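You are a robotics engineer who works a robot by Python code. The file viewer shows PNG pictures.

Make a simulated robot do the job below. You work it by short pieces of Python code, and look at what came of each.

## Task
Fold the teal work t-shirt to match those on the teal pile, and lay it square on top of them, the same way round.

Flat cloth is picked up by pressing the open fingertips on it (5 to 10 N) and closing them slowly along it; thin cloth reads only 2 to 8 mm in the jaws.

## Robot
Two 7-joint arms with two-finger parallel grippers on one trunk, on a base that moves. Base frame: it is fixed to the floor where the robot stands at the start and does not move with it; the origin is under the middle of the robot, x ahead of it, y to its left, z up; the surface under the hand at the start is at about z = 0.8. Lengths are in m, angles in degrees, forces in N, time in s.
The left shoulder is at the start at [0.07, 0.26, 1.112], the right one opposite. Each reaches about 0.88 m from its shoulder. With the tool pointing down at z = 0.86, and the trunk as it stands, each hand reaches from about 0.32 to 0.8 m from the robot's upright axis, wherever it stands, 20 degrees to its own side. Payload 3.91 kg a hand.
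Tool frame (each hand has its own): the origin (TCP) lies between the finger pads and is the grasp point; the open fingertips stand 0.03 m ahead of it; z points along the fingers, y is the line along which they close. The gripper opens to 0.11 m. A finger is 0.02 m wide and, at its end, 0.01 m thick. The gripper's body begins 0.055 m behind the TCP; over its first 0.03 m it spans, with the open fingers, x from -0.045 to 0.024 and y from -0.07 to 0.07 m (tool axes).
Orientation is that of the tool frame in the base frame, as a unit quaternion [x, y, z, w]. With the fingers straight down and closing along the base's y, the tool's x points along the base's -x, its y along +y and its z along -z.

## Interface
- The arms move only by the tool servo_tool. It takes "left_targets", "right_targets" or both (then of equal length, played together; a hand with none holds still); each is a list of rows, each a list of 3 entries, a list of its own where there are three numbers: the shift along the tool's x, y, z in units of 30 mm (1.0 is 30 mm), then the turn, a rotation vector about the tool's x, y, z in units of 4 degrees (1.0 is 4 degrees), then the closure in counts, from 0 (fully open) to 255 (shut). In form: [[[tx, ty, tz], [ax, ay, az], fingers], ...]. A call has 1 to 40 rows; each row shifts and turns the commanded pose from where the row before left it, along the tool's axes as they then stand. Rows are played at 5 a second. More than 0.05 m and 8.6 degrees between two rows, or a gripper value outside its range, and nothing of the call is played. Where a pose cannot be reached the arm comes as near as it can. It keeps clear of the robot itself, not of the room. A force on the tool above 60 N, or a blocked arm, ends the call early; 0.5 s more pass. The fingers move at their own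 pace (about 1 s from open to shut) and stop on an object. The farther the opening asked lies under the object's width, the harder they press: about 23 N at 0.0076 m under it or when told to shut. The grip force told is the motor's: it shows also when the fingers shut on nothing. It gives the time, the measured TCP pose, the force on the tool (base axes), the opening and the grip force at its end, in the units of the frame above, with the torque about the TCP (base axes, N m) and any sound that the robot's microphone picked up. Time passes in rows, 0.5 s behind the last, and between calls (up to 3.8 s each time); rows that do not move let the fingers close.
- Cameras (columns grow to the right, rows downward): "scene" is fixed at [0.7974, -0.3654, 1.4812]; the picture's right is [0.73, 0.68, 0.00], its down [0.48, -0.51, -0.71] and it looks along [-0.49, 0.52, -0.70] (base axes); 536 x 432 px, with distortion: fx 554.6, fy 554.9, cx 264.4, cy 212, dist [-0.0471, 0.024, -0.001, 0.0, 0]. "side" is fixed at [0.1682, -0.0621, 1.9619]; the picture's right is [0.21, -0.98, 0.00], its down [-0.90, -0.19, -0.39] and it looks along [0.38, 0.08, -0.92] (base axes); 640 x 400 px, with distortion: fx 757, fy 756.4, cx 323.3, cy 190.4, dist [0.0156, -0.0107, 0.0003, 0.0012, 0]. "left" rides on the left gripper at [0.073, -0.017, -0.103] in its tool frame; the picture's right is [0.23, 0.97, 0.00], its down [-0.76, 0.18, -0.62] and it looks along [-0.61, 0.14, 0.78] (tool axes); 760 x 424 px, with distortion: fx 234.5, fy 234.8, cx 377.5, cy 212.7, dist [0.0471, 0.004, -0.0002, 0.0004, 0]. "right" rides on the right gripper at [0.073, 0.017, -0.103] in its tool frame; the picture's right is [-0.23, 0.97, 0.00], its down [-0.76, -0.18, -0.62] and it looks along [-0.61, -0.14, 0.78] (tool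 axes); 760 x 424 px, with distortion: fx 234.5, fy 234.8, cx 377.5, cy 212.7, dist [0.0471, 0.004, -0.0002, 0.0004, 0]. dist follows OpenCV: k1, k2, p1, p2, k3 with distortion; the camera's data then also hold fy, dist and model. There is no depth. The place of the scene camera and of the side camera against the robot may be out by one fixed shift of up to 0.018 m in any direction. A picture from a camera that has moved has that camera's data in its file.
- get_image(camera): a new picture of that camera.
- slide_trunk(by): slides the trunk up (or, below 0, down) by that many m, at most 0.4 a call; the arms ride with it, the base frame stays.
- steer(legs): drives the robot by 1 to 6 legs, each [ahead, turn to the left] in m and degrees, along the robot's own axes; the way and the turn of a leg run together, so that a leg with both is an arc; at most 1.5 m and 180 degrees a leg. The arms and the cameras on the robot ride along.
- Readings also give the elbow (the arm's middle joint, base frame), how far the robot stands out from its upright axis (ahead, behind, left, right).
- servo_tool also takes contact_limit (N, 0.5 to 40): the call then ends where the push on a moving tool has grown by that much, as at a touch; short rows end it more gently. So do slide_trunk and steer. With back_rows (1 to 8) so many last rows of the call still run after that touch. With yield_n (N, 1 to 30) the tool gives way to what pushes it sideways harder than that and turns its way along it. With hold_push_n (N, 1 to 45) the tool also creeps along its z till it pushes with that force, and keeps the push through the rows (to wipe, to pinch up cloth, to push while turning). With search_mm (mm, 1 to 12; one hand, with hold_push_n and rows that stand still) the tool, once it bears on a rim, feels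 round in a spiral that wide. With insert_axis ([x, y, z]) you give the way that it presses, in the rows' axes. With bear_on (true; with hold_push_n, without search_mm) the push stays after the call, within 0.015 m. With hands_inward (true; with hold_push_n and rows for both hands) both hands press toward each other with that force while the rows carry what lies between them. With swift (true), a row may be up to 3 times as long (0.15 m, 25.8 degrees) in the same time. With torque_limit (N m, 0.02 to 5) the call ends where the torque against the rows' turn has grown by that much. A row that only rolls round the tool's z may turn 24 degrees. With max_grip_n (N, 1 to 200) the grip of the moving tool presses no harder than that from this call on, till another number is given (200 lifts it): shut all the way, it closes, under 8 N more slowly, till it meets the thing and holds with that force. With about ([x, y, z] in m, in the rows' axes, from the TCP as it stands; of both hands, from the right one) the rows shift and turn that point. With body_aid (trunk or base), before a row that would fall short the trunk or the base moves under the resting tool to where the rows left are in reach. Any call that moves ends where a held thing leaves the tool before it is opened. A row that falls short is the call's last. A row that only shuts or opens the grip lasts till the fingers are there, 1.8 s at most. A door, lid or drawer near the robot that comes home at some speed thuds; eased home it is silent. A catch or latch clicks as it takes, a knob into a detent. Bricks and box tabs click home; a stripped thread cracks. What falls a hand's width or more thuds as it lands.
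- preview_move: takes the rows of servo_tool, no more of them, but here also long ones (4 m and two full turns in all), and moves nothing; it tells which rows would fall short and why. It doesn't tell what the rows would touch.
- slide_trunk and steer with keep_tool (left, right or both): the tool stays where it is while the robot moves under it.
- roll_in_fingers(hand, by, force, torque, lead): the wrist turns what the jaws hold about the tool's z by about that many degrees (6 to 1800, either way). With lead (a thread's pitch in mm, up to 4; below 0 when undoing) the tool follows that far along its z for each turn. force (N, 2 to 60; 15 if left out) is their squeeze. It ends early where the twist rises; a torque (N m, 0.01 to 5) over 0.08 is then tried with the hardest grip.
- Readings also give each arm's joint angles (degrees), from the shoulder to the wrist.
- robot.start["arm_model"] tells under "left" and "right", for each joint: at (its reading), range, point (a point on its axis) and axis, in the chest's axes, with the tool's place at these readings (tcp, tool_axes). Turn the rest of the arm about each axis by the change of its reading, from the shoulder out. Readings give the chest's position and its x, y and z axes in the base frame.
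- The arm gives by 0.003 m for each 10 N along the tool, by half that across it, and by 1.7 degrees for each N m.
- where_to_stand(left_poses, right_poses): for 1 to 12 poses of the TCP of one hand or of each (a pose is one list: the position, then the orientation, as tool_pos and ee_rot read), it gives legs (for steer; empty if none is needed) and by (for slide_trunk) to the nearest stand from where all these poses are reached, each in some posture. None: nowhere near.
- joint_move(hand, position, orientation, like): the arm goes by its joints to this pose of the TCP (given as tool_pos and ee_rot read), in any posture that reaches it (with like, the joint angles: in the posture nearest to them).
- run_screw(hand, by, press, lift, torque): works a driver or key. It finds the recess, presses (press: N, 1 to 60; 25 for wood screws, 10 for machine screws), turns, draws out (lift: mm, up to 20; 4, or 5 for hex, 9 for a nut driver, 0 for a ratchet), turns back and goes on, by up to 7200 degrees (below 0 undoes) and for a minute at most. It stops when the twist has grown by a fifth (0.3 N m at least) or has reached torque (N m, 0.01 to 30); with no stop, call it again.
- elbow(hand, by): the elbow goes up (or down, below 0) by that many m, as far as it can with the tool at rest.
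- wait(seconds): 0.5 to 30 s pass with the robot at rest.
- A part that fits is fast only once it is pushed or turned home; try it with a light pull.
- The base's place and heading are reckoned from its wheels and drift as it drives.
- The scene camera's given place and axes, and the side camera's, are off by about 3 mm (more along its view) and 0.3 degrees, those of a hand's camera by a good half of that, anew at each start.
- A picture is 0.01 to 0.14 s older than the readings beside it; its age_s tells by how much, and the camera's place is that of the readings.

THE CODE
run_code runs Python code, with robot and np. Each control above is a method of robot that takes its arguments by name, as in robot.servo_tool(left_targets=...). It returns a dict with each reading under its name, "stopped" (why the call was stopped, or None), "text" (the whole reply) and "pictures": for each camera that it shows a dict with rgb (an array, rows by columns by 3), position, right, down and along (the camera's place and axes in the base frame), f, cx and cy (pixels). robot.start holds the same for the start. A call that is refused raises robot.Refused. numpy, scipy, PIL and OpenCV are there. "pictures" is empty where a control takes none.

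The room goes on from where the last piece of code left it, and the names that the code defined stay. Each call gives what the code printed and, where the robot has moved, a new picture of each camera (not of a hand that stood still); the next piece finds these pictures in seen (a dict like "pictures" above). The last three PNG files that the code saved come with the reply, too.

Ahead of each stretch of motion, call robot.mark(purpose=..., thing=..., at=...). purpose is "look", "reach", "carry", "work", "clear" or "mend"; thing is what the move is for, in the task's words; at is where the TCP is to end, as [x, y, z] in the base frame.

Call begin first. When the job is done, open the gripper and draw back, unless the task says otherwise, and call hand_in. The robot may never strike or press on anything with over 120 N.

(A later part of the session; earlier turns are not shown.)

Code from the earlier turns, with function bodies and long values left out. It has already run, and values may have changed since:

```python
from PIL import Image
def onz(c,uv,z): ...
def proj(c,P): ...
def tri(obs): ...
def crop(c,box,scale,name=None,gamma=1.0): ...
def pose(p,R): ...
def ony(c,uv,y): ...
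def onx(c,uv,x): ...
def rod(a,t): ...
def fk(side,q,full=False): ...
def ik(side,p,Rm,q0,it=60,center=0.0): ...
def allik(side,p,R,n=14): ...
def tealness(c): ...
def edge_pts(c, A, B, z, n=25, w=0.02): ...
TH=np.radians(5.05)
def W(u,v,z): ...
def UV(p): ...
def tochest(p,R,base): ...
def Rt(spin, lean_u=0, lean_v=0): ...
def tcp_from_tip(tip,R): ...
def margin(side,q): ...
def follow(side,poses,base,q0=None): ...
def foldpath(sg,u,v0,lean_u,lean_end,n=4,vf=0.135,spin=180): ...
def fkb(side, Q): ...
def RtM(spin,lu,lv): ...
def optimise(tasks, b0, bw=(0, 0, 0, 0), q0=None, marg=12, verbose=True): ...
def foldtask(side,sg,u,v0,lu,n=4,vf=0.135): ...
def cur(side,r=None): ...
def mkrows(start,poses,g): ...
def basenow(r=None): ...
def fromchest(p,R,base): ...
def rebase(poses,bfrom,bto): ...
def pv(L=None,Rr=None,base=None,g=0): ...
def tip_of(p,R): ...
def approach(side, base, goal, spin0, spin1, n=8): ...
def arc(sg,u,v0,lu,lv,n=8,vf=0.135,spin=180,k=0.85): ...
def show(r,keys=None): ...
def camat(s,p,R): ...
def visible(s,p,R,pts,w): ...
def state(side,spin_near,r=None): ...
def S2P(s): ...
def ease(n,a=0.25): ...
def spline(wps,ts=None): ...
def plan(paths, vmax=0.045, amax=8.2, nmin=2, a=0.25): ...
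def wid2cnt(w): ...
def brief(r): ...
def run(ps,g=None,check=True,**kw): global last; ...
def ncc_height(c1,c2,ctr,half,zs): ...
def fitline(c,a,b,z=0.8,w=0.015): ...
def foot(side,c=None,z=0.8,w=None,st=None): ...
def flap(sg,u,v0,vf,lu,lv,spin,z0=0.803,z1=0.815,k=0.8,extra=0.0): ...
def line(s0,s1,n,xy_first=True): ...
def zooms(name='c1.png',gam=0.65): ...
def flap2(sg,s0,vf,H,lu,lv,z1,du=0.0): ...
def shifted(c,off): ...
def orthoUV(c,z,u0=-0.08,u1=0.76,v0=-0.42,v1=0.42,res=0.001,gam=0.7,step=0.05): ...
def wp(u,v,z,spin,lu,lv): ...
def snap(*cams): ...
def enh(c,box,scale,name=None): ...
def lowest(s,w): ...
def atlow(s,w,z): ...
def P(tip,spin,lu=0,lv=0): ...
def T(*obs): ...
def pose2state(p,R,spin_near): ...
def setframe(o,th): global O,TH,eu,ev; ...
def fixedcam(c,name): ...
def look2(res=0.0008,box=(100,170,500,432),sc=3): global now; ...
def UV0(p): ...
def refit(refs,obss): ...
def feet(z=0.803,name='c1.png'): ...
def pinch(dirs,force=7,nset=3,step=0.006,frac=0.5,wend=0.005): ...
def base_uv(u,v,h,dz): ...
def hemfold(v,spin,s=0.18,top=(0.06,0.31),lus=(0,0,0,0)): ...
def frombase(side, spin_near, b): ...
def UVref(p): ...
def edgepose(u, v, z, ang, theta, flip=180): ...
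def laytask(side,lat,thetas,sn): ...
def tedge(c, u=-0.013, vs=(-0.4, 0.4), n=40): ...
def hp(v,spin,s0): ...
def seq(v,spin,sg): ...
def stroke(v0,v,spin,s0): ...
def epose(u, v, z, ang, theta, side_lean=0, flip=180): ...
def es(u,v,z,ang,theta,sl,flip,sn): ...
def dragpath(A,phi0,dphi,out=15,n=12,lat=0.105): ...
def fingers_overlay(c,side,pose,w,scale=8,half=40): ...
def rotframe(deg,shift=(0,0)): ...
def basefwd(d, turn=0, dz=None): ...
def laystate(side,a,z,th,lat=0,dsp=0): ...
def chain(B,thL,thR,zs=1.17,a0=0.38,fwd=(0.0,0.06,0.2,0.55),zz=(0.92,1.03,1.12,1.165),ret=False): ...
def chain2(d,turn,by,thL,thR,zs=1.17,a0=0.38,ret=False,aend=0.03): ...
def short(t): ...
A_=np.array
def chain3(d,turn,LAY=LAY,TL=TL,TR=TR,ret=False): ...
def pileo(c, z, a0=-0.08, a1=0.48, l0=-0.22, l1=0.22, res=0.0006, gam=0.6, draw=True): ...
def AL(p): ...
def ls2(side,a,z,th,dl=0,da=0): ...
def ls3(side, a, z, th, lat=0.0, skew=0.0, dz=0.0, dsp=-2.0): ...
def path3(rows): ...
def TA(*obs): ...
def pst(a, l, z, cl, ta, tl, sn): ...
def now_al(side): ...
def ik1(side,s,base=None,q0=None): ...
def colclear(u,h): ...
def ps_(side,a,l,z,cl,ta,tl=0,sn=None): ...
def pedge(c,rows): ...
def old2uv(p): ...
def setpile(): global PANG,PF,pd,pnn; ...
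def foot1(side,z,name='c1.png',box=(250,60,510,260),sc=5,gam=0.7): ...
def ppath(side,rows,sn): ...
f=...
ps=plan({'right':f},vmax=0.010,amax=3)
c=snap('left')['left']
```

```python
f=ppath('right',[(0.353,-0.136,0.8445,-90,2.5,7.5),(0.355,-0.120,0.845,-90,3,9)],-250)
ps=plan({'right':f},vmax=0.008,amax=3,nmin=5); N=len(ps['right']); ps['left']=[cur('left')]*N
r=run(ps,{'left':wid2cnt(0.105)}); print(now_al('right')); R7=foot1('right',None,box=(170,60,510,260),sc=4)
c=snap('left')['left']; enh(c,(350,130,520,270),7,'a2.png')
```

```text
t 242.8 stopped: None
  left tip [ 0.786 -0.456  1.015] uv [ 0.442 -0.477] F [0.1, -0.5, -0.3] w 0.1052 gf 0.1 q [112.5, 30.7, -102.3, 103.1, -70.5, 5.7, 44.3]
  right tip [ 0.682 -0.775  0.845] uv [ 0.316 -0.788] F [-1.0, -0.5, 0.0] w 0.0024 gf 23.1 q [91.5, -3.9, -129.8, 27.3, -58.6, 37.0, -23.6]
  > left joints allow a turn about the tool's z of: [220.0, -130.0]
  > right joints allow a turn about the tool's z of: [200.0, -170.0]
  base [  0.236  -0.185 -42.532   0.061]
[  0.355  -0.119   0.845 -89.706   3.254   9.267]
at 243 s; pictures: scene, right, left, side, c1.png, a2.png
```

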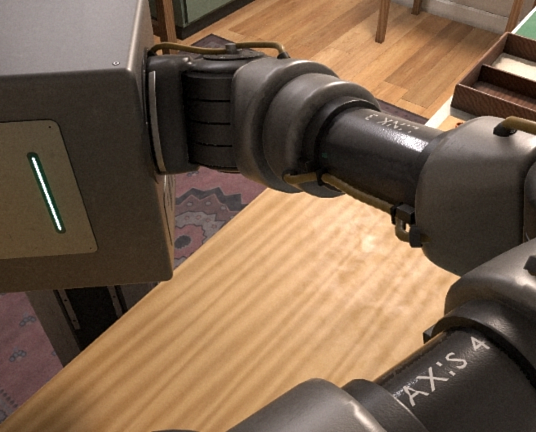

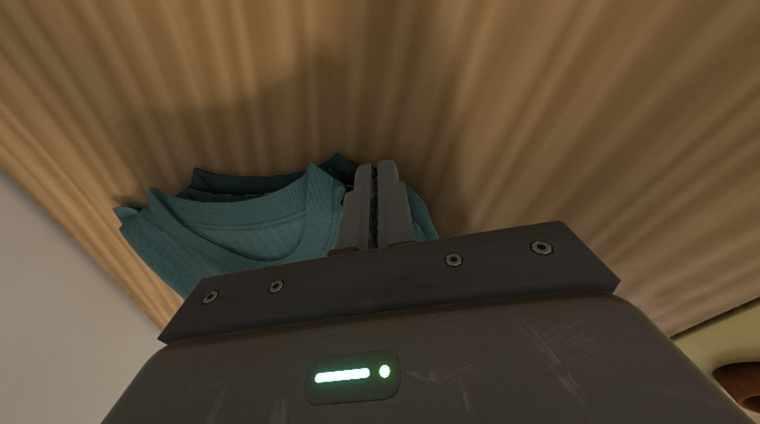

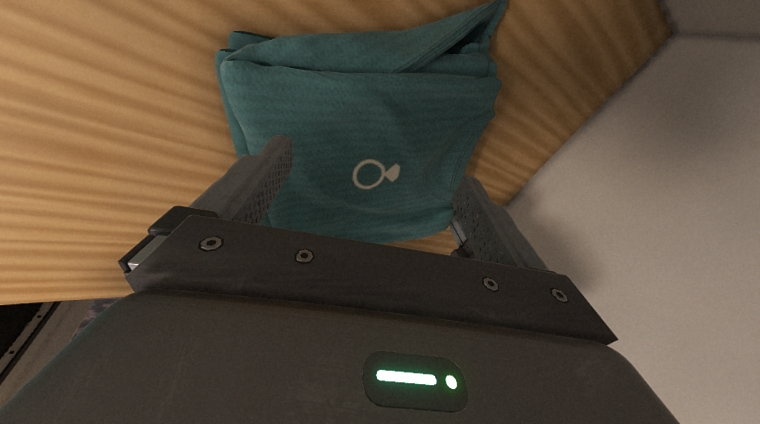

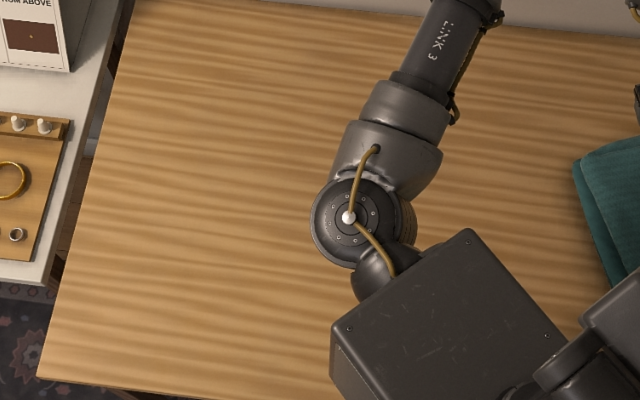

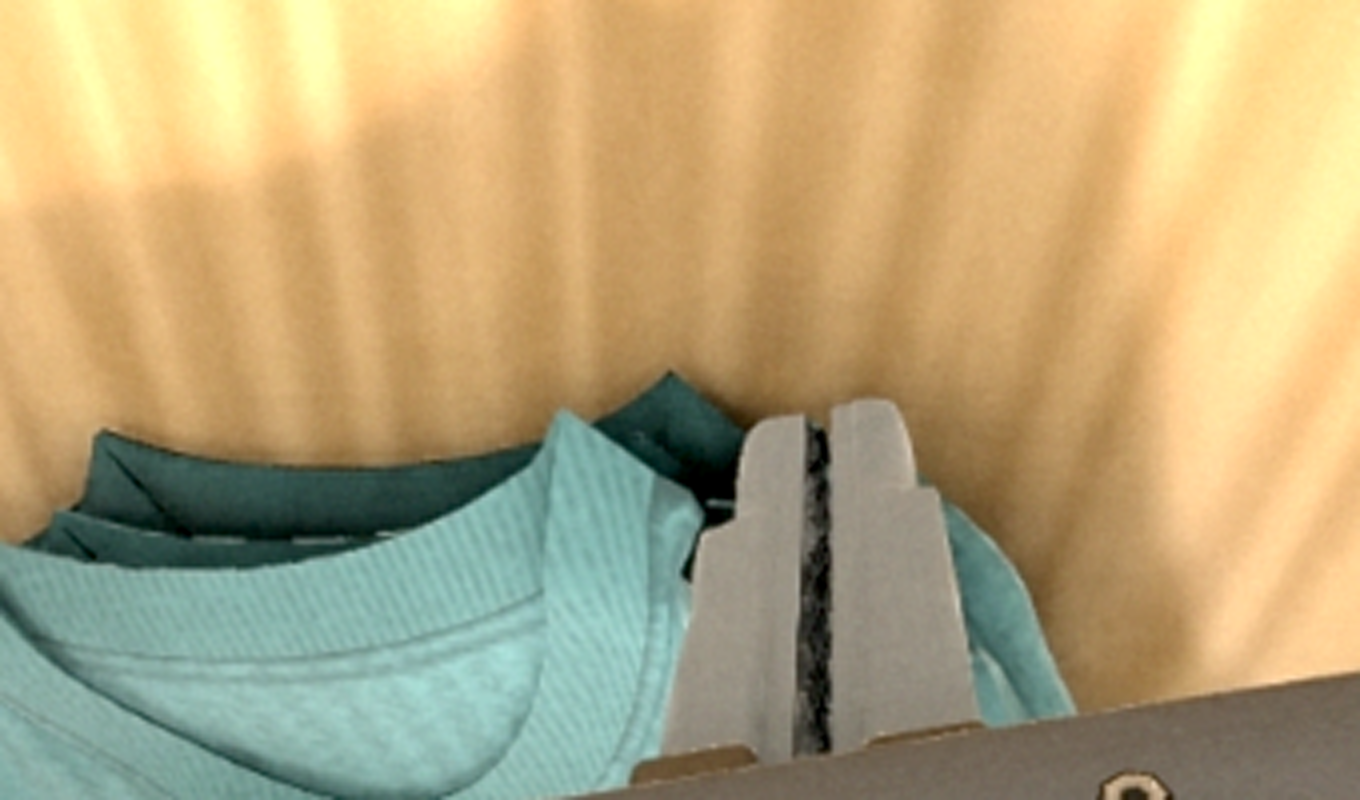

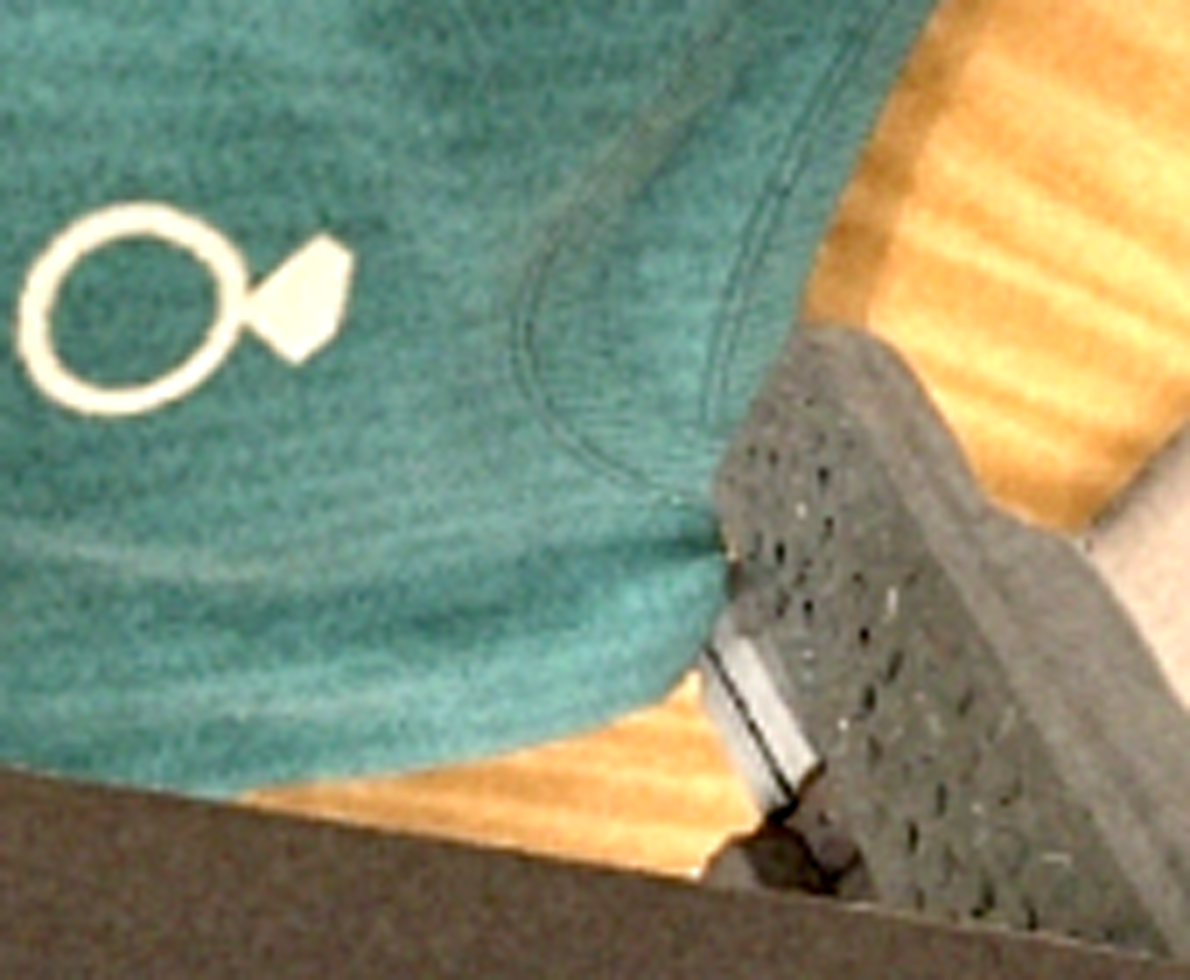

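```python
for p in ((438.7,238.7),(422.5,200),(405,183)): print(AL(UV(onz(R7,A_(p),0.84))))
f=ppath('right',[(0.356,-0.108,0.846,-90,3,11),(0.357,-0.094,0.846,-90,3,12)],-250)
ps=plan({'right':f},vmax=0.008,amax=3,nmin=4)
r=run(ps); print(now_al('right')); R8=foot1('right',None,box=(170,60,510,260),sc=4)
c=snap('left')['left']; enh(c,(350,130,520,270),7,'a2.png')
Image.fromarray(pileo(R8,0.842,0.15,0.42,-0.22,0.15,0.0005)).save('a1.png')
```

```text
[ 0.292 -0.153]
[ 0.329 -0.145]
[ 0.344 -0.135]
t 244.1 stopped: None
  left tip [ 0.786 -0.456  1.015] uv [ 0.442 -0.477] F [-0.2, -0.5, -0.4] w 0.1052 gf 0.0 q [112.5, 30.7, -102.3, 103.0, -70.5, 5.7, 44.2]
  right tip [ 0.705 -0.766  0.846] uv [ 0.339 -0.781] F [-0.9, -1.0, 0.0] w 0.0024 gf 23.1 q [89.9, -7.8, -137.7, 20.8, -51.8, 46.2, -18.1]
  > right joints allow a turn about the tool's z of: [190.0, -170.0]
  base [  0.236  -0.185 -42.532   0.061]
[  0.357  -0.095   0.846 -90.085   2.626  11.82 ]
at 244 s; pictures: scene, right, side, c1.png, a2.png, a1.png
```

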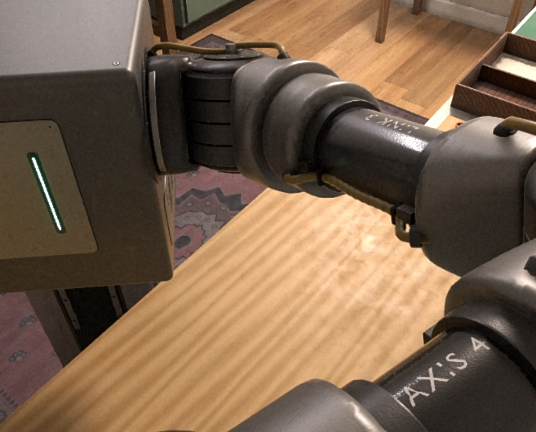

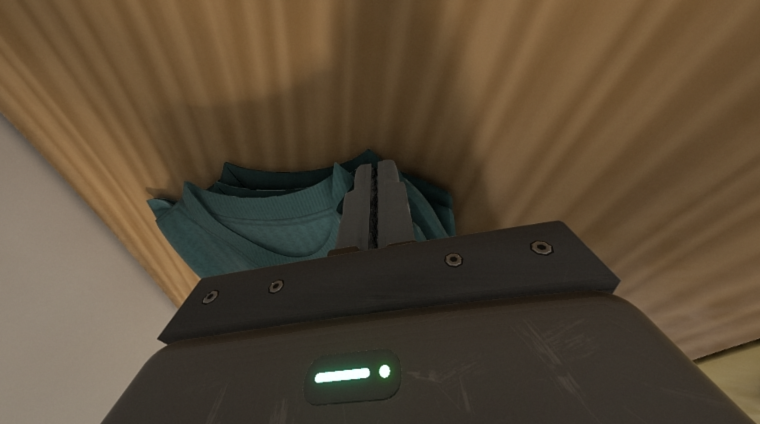

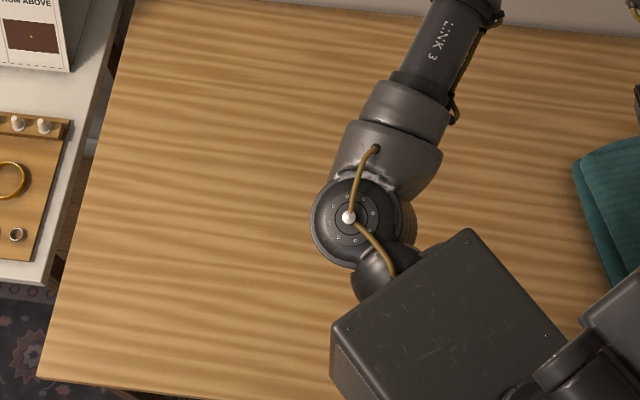

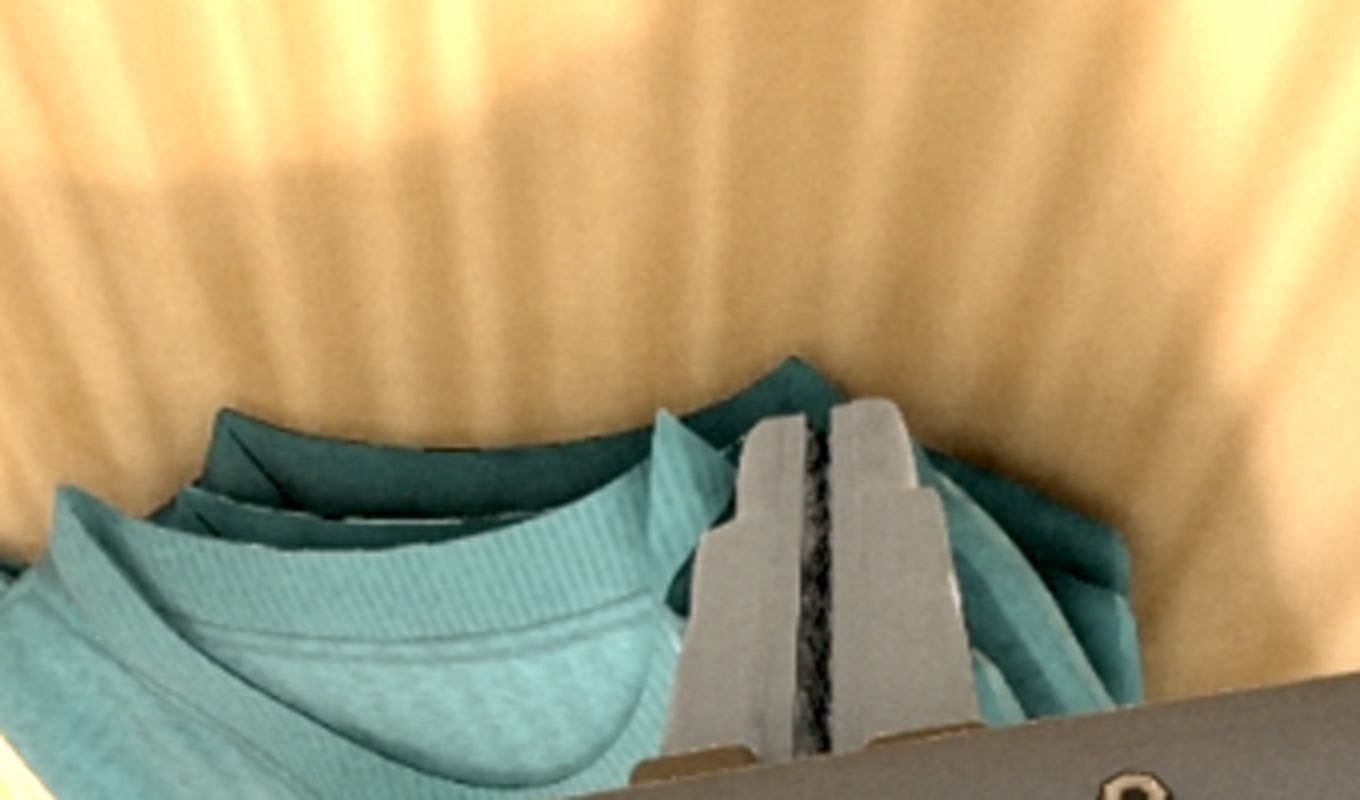

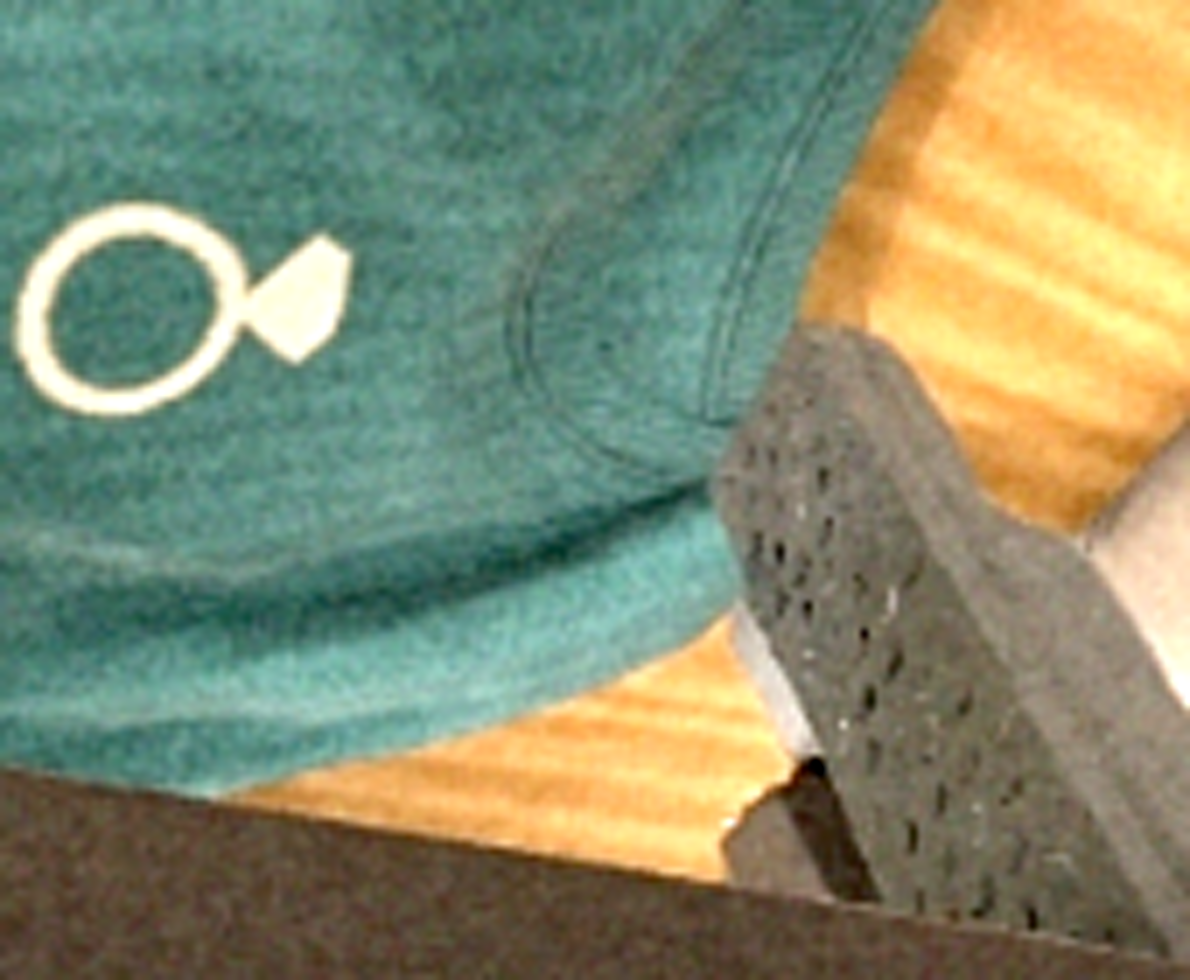

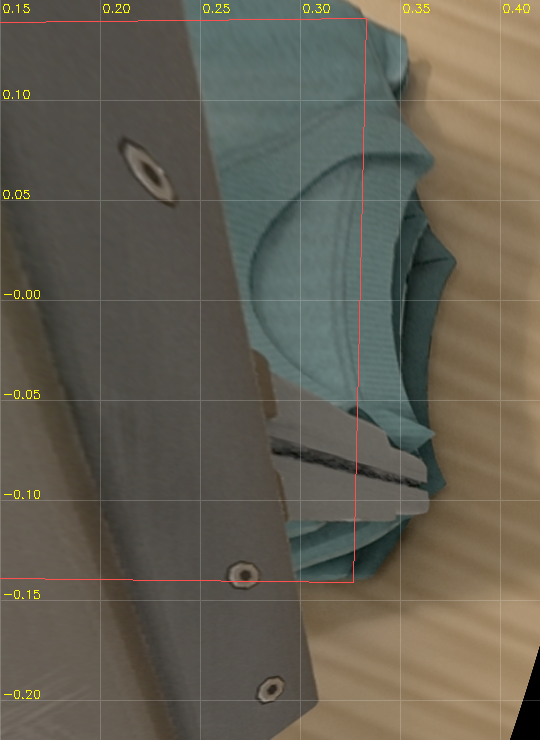

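```python
rows=[(0.357,-0.098,0.847,-90,3,12),(0.357,-0.101,0.847,-90,3,12),(0.359,-0.102,0.848,-90,5,12),(0.368,-0.103,0.849,-90,8,11),(0.378,-0.106,0.856,-90,10,10),(0.380,-0.115,0.878,-90,10,8),(0.368,-0.135,0.908,-90,8,5),(0.345,-0.158,0.935,-90,5,3),(0.322,-0.172,0.952,-90,3,2),(0.312,-0.177,0.958,-90,2,2)]
PR=[S2P(pst(*r,-250)) for r in rows]; g=[wid2cnt(0.014)]*5+[wid2cnt(w) for w in (0.014,0.03,0.05,0.07,0.07)]
robot.mark(purpose='clear',thing='teal work t-shirt',at=[float(x) for x in PR[-1][0]])
r=run({'right':PR},{'right':g})
if r:
    n=snap('left','right'); P26=n
    Image.fromarray(np.hstack([pileo(n['left'],0.85,-0.04,0.40,-0.22,0.22),pileo(n['right'],0.845,-0.04,0.40,-0.22,0.22)])).save('a1.png')
    enh(n['right'],(80,40,480,270),4,'a2.png'); enh(n['left'],(200,0,540,260),4,'a3.png')
```

```text
t 246.5 stopped: None
  left tip [ 0.786 -0.456  1.015] uv [ 0.442 -0.478] F [0.1, -0.3, -0.4] w 0.1052 gf 0.0 q [112.4, 30.7, -102.3, 103.0, -70.4, 5.6, 44.2]
  right tip [ 0.612 -0.761  0.958] uv [ 0.247 -0.769] F [-0.2, -0.5, -0.3] w 0.0695 gf 0.0 q [107.6, 8.1, -119.5, 58.3, -73.3, 27.0, -17.2]
  > right joints allow a turn about the tool's z of: [190.0, -170.0]
  base [  0.236  -0.185 -42.532   0.061]
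at 247 s; pictures: scene, right, side, a1.png, a2.png, a3.png
```

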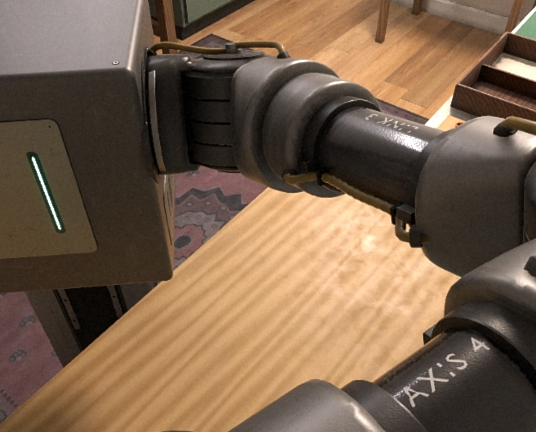

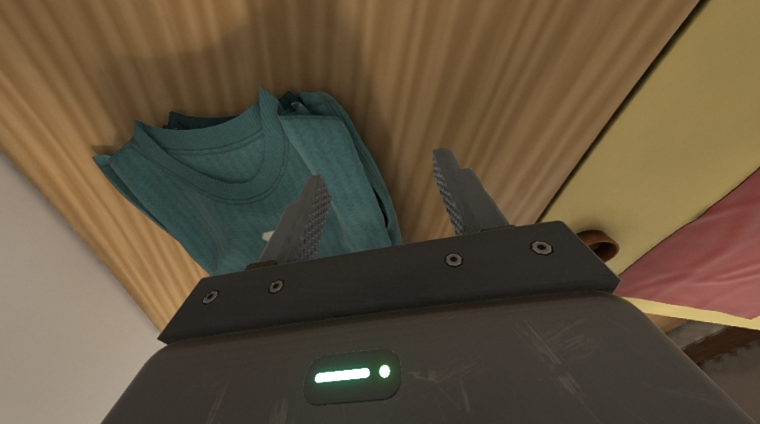

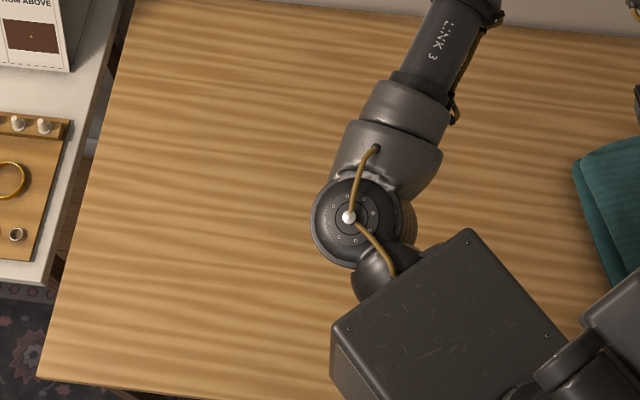

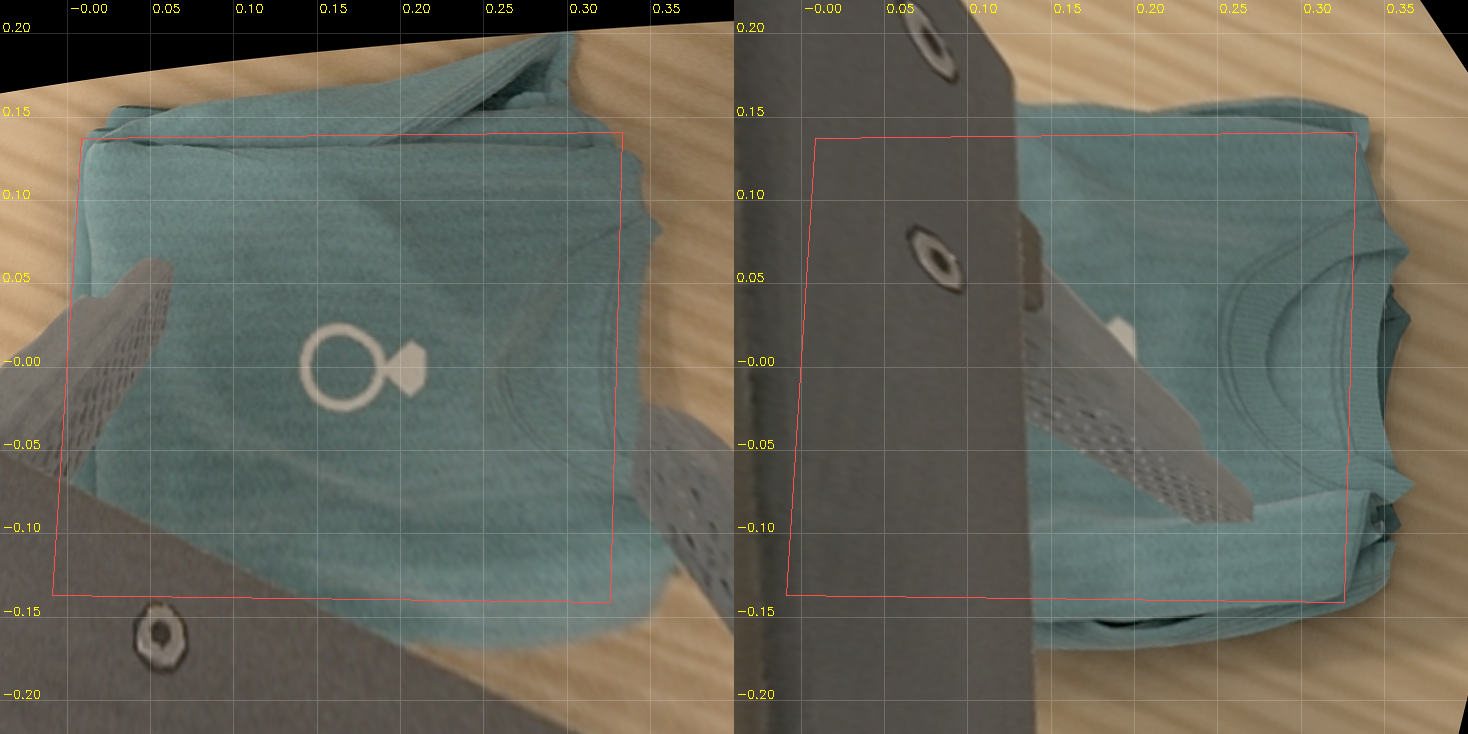

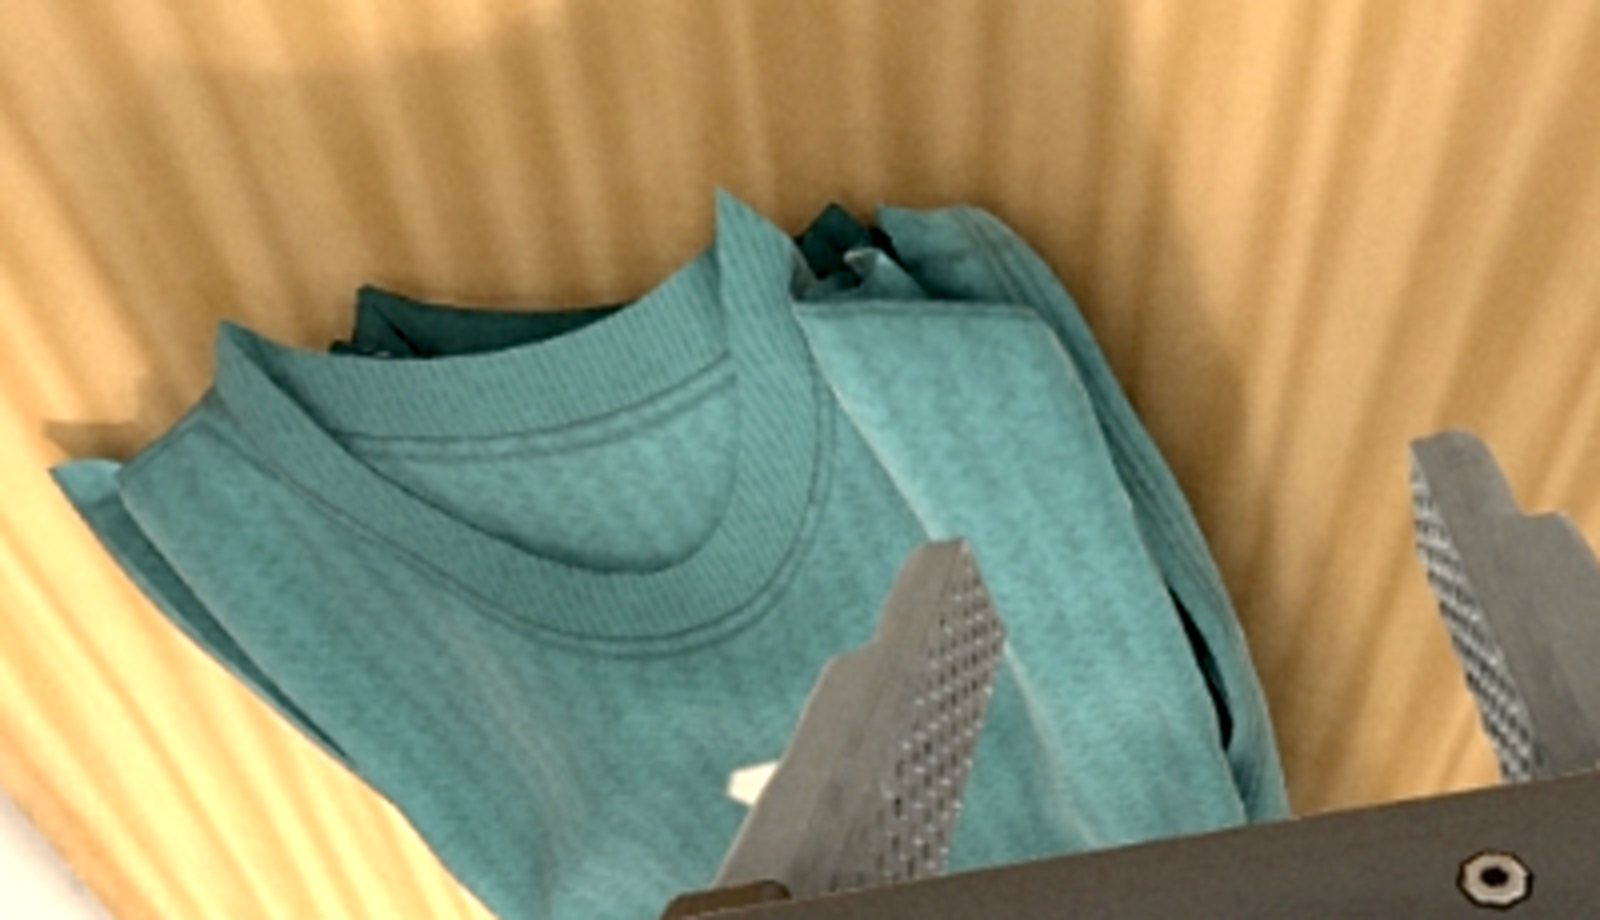

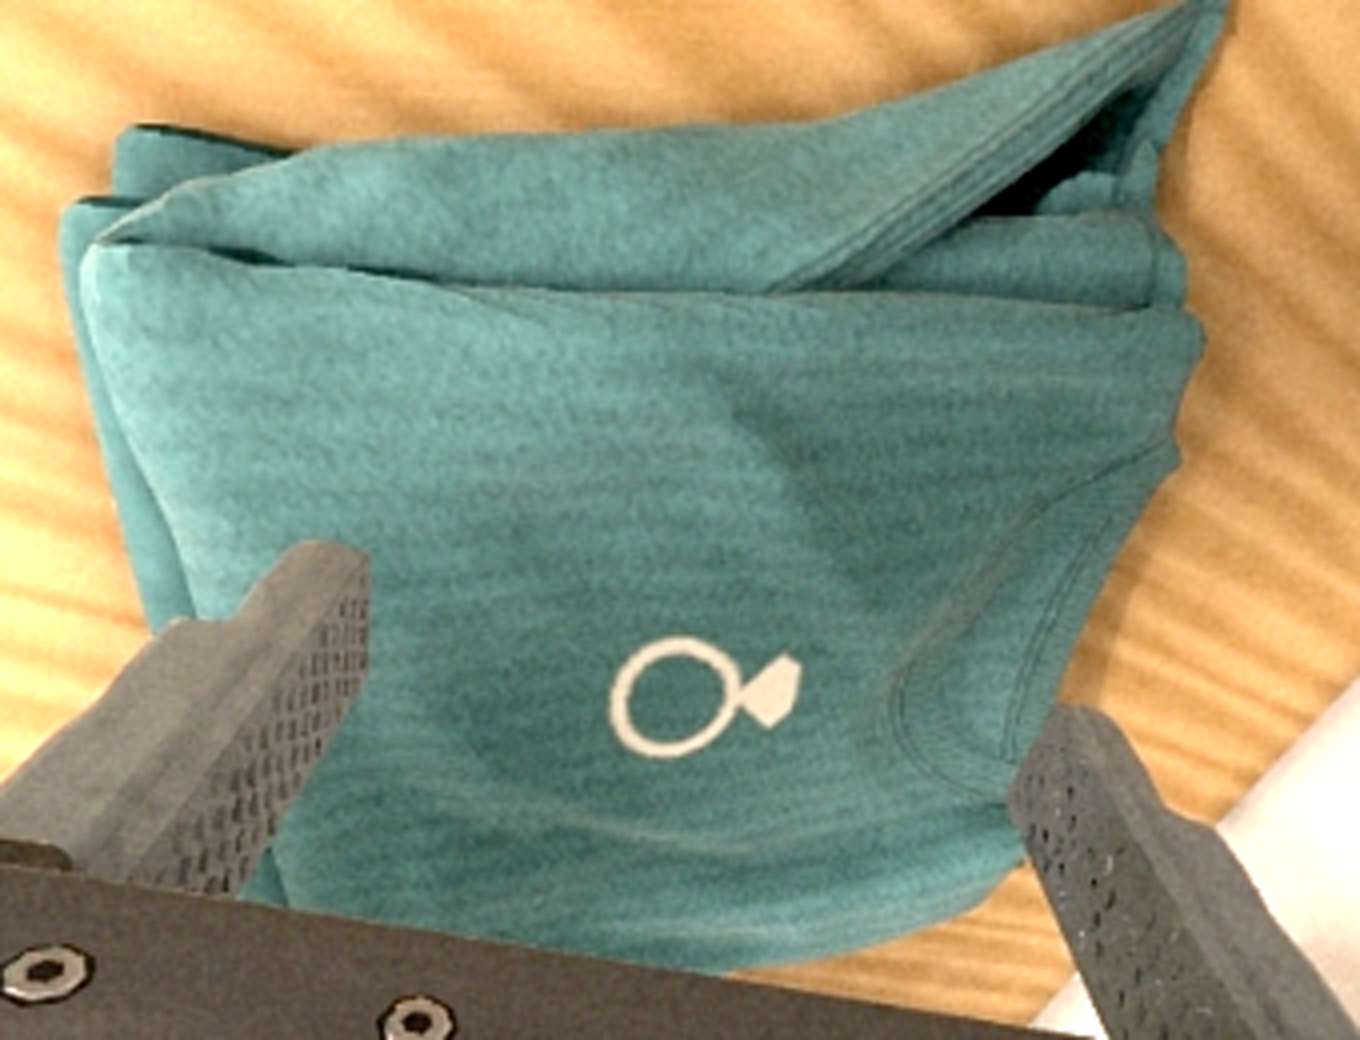

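```python
bn=basenow(); bu=UV(bn); hh=bn[2]-np.degrees(TH)
def tryp(side,rows,sn,B=None):
    f=ppath(side,rows,sn); P_=[S2P(f(t)) for t in np.linspace(0,1,13)[1:]]
    if B is not None: P_=rebase(P_,B,basenow())
    return short(pv(P_ if side=='left' else None,P_ if side=='right' else None,g=150))
for nm,B in (('here',None),('low',basefwd(0,0,-0.02)),('low+fwd',basefwd(0.025,3,-0.02))):
    print(nm, None if B is None else (UV(B),round(colclear(UV(B)[0],B[2]-np.degrees(TH)),3)))
    for cl,ta,tl in ((0,5,30),(0,5,38),(0,15,30),(-35,18,25),(-35,22,32),(-90,30,15),(-90,38,10)):
        print('  R',cl,ta,tl,tryp('right',[(0.31,0.0,0.95,(cl-90)/2,ta*0.7,tl*0.7),(0.32,0.10,0.89,cl,ta,tl),(0.325,0.115,0.845,cl,ta,tl)],-210,B))
```

```text
here None
  R 0 5 30 right 10, 11, 12 short by 0.022 m
  R 0 5 38 right 11, 12 short by 0.014 m
  R 0 15 30 right 11, 12 short by 0.009 m
  R -35 18 25 right 11, 12 short by 0.024 m
  R -35 22 32 right 12 short by 0.004 m
  R -90 30 15 right 9, 10, 11, 12 short by 0.017 m
  R -90 38 10 right 9 short by 0.033 m
low (array([-0.086, -0.168]), np.float64(0.044))
  R 0 5 30 right 10, 11, 12 short by 0.014 m
  R 0 5 38 right 12 short by 0.021 m
  R 0 15 30 right 12 short by 0.02 m
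  R -35 18 25 right 11, 12 short by 0.014 m
  R -35 22 32 OK
  R -90 30 15 right 9, 10, 11, 12 short by 0.02 m
  R -90 38 10 right 8, 9, 10, 11, 12 short by 0.011 m
low+fwd (array([-0.068, -0.185]), np.float64(0.034))
  R 0 5 30 OK
  R 0 5 38 OK
  R 0 15 30 OK
  R -35 18 25 OK
  R -35 22 32 OK
  R -90 30 15 right 12 short by 0.025 m
  R -90 38 10 OK
at 247 s; pictures: scene, side
```

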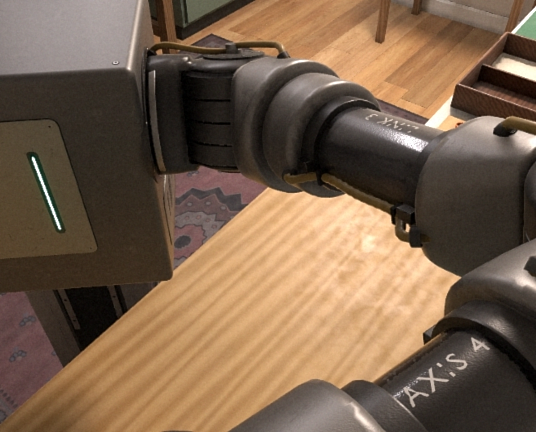

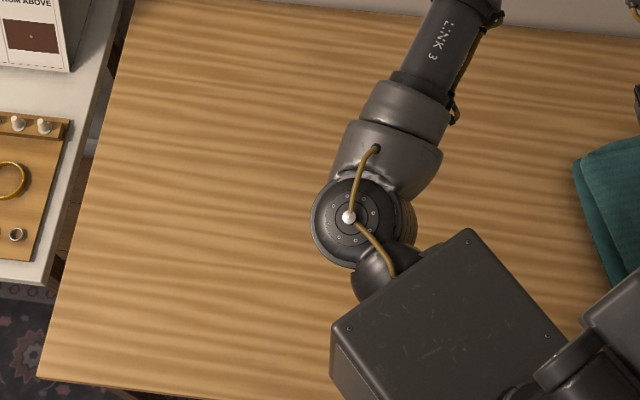

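```python
for nm,B in (('0,0',basefwd(0,0,-0.02)),('.012,2',basefwd(0.012,2,-0.02)),('.015,0',basefwd(0.015,0,-0.02)),('0,5',basefwd(0,5,-0.02)),('.02,0',basefwd(0.02,0,-0.02))):
    print(nm,UV(B),round(colclear(UV(B)[0],B[2]-np.degrees(TH)),3),round(np.hypot(*(UV(B)-[-0.04,-0.5])),3))
    print('  R',[((cl,ta,tl),tryp('right',[(0.31,0.0,0.95,(cl-90)/2,ta*0.7,tl*0.7),(0.32,0.10,0.89,cl,ta,tl),(0.325,0.12,0.845,cl,ta,tl)],-210,B)[-8:]) for cl,ta,tl in ((0,4,34),(-20,14,32),(-35,22,31),(-35,26,36))])
    print('  L',[((cl,ta,tl),tryp('left',[(0.22,0.18,0.95,cl/2,ta*0.8,tl*0.7),(0.32,0.2,0.87,cl,ta,tl),(0.33,0.20,0.803,cl,ta,tl)],135,B)[-8:]) for cl,ta,tl in ((-90,20,0),(-90,26,0),(-90,32,0),(-90,38,0))])
ims=[crop(globals()[k][s],(0,0,760,424),1,gamma=0.6) for k,s in (('P15','right'),('P16','right'),('P24','right'),('P21','right'))]
Image.fromarray(np.vstack([np.hstack(ims[:2]),np.hstack(ims[2:])])).save('a1.png')
ims=[crop(globals()[k][s],(0,0,760,424),1,gamma=0.6) for k,s in (('P0','right'),('P1','right'),('P2','right'),('PP','right'))]
Image.fromarray(np.vstack([np.hstack(ims[:2]),np.hstack(ims[2:])])).save('a2.png')
```

```text
0,0 [-0.086 -0.168] 0.044 0.335
  R [((0, 4, 34), ' 0.019 m'), ((-20, 14, 32), ' 0.017 m'), ((-35, 22, 31), 'OK'), ((-35, 26, 36), 'OK')]
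  L [((-90, 20, 0), ' 0.006 m'), ((-90, 26, 0), 'OK'), ((-90, 32, 0), 'OK'), ((-90, 38, 0), 'OK')]
.012,2 [-0.078 -0.176] 0.04 0.326
  R [((0, 4, 34), 'OK'), ((-20, 14, 32), 'OK'), ((-35, 22, 31), 'OK'), ((-35, 26, 36), 'OK')]
  L [((-90, 20, 0), ' 0.021 m'), ((-90, 26, 0), 'OK'), ((-90, 32, 0), 'OK'), ((-90, 38, 0), 'OK')]
.015,0 [-0.076 -0.179] 0.034 0.323
  R [((0, 4, 34), ' 0.018 m'), ((-20, 14, 32), 'OK'), ((-35, 22, 31), 'OK'), ((-35, 26, 36), 'OK')]
  L [((-90, 20, 0), 'OK'), ((-90, 26, 0), 'OK'), ((-90, 32, 0), 'OK'), ((-90, 38, 0), 'OK')]
0,5 [-0.086 -0.168] 0.056 0.335
  R [((0, 4, 34), 'OK'), ((-20, 14, 32), 'OK'), ((-35, 22, 31), 'OK'), ((-35, 26, 36), 'OK')]
  L [((-90, 20, 0), ' 0.022 m'), ((-90, 26, 0), ' 0.018 m'), ((-90, 32, 0), 'OK'), ((-90, 38, 0), 'OK')]
.02,0 [-0.072 -0.182] 0.031 0.319
  R [((0, 4, 34), 'OK'), ((-20, 14, 32), 'OK'), ((-35, 22, 31), 'OK'), ((-35, 26, 36), 'OK')]
  L [((-90, 20, 0), 'OK'), ((-90, 26, 0), 'OK'), ((-90, 32, 0), 'OK'), ((-90, 38, 0), 'OK')]
at 247 s; pictures: scene, side, a1.png, a2.png
```

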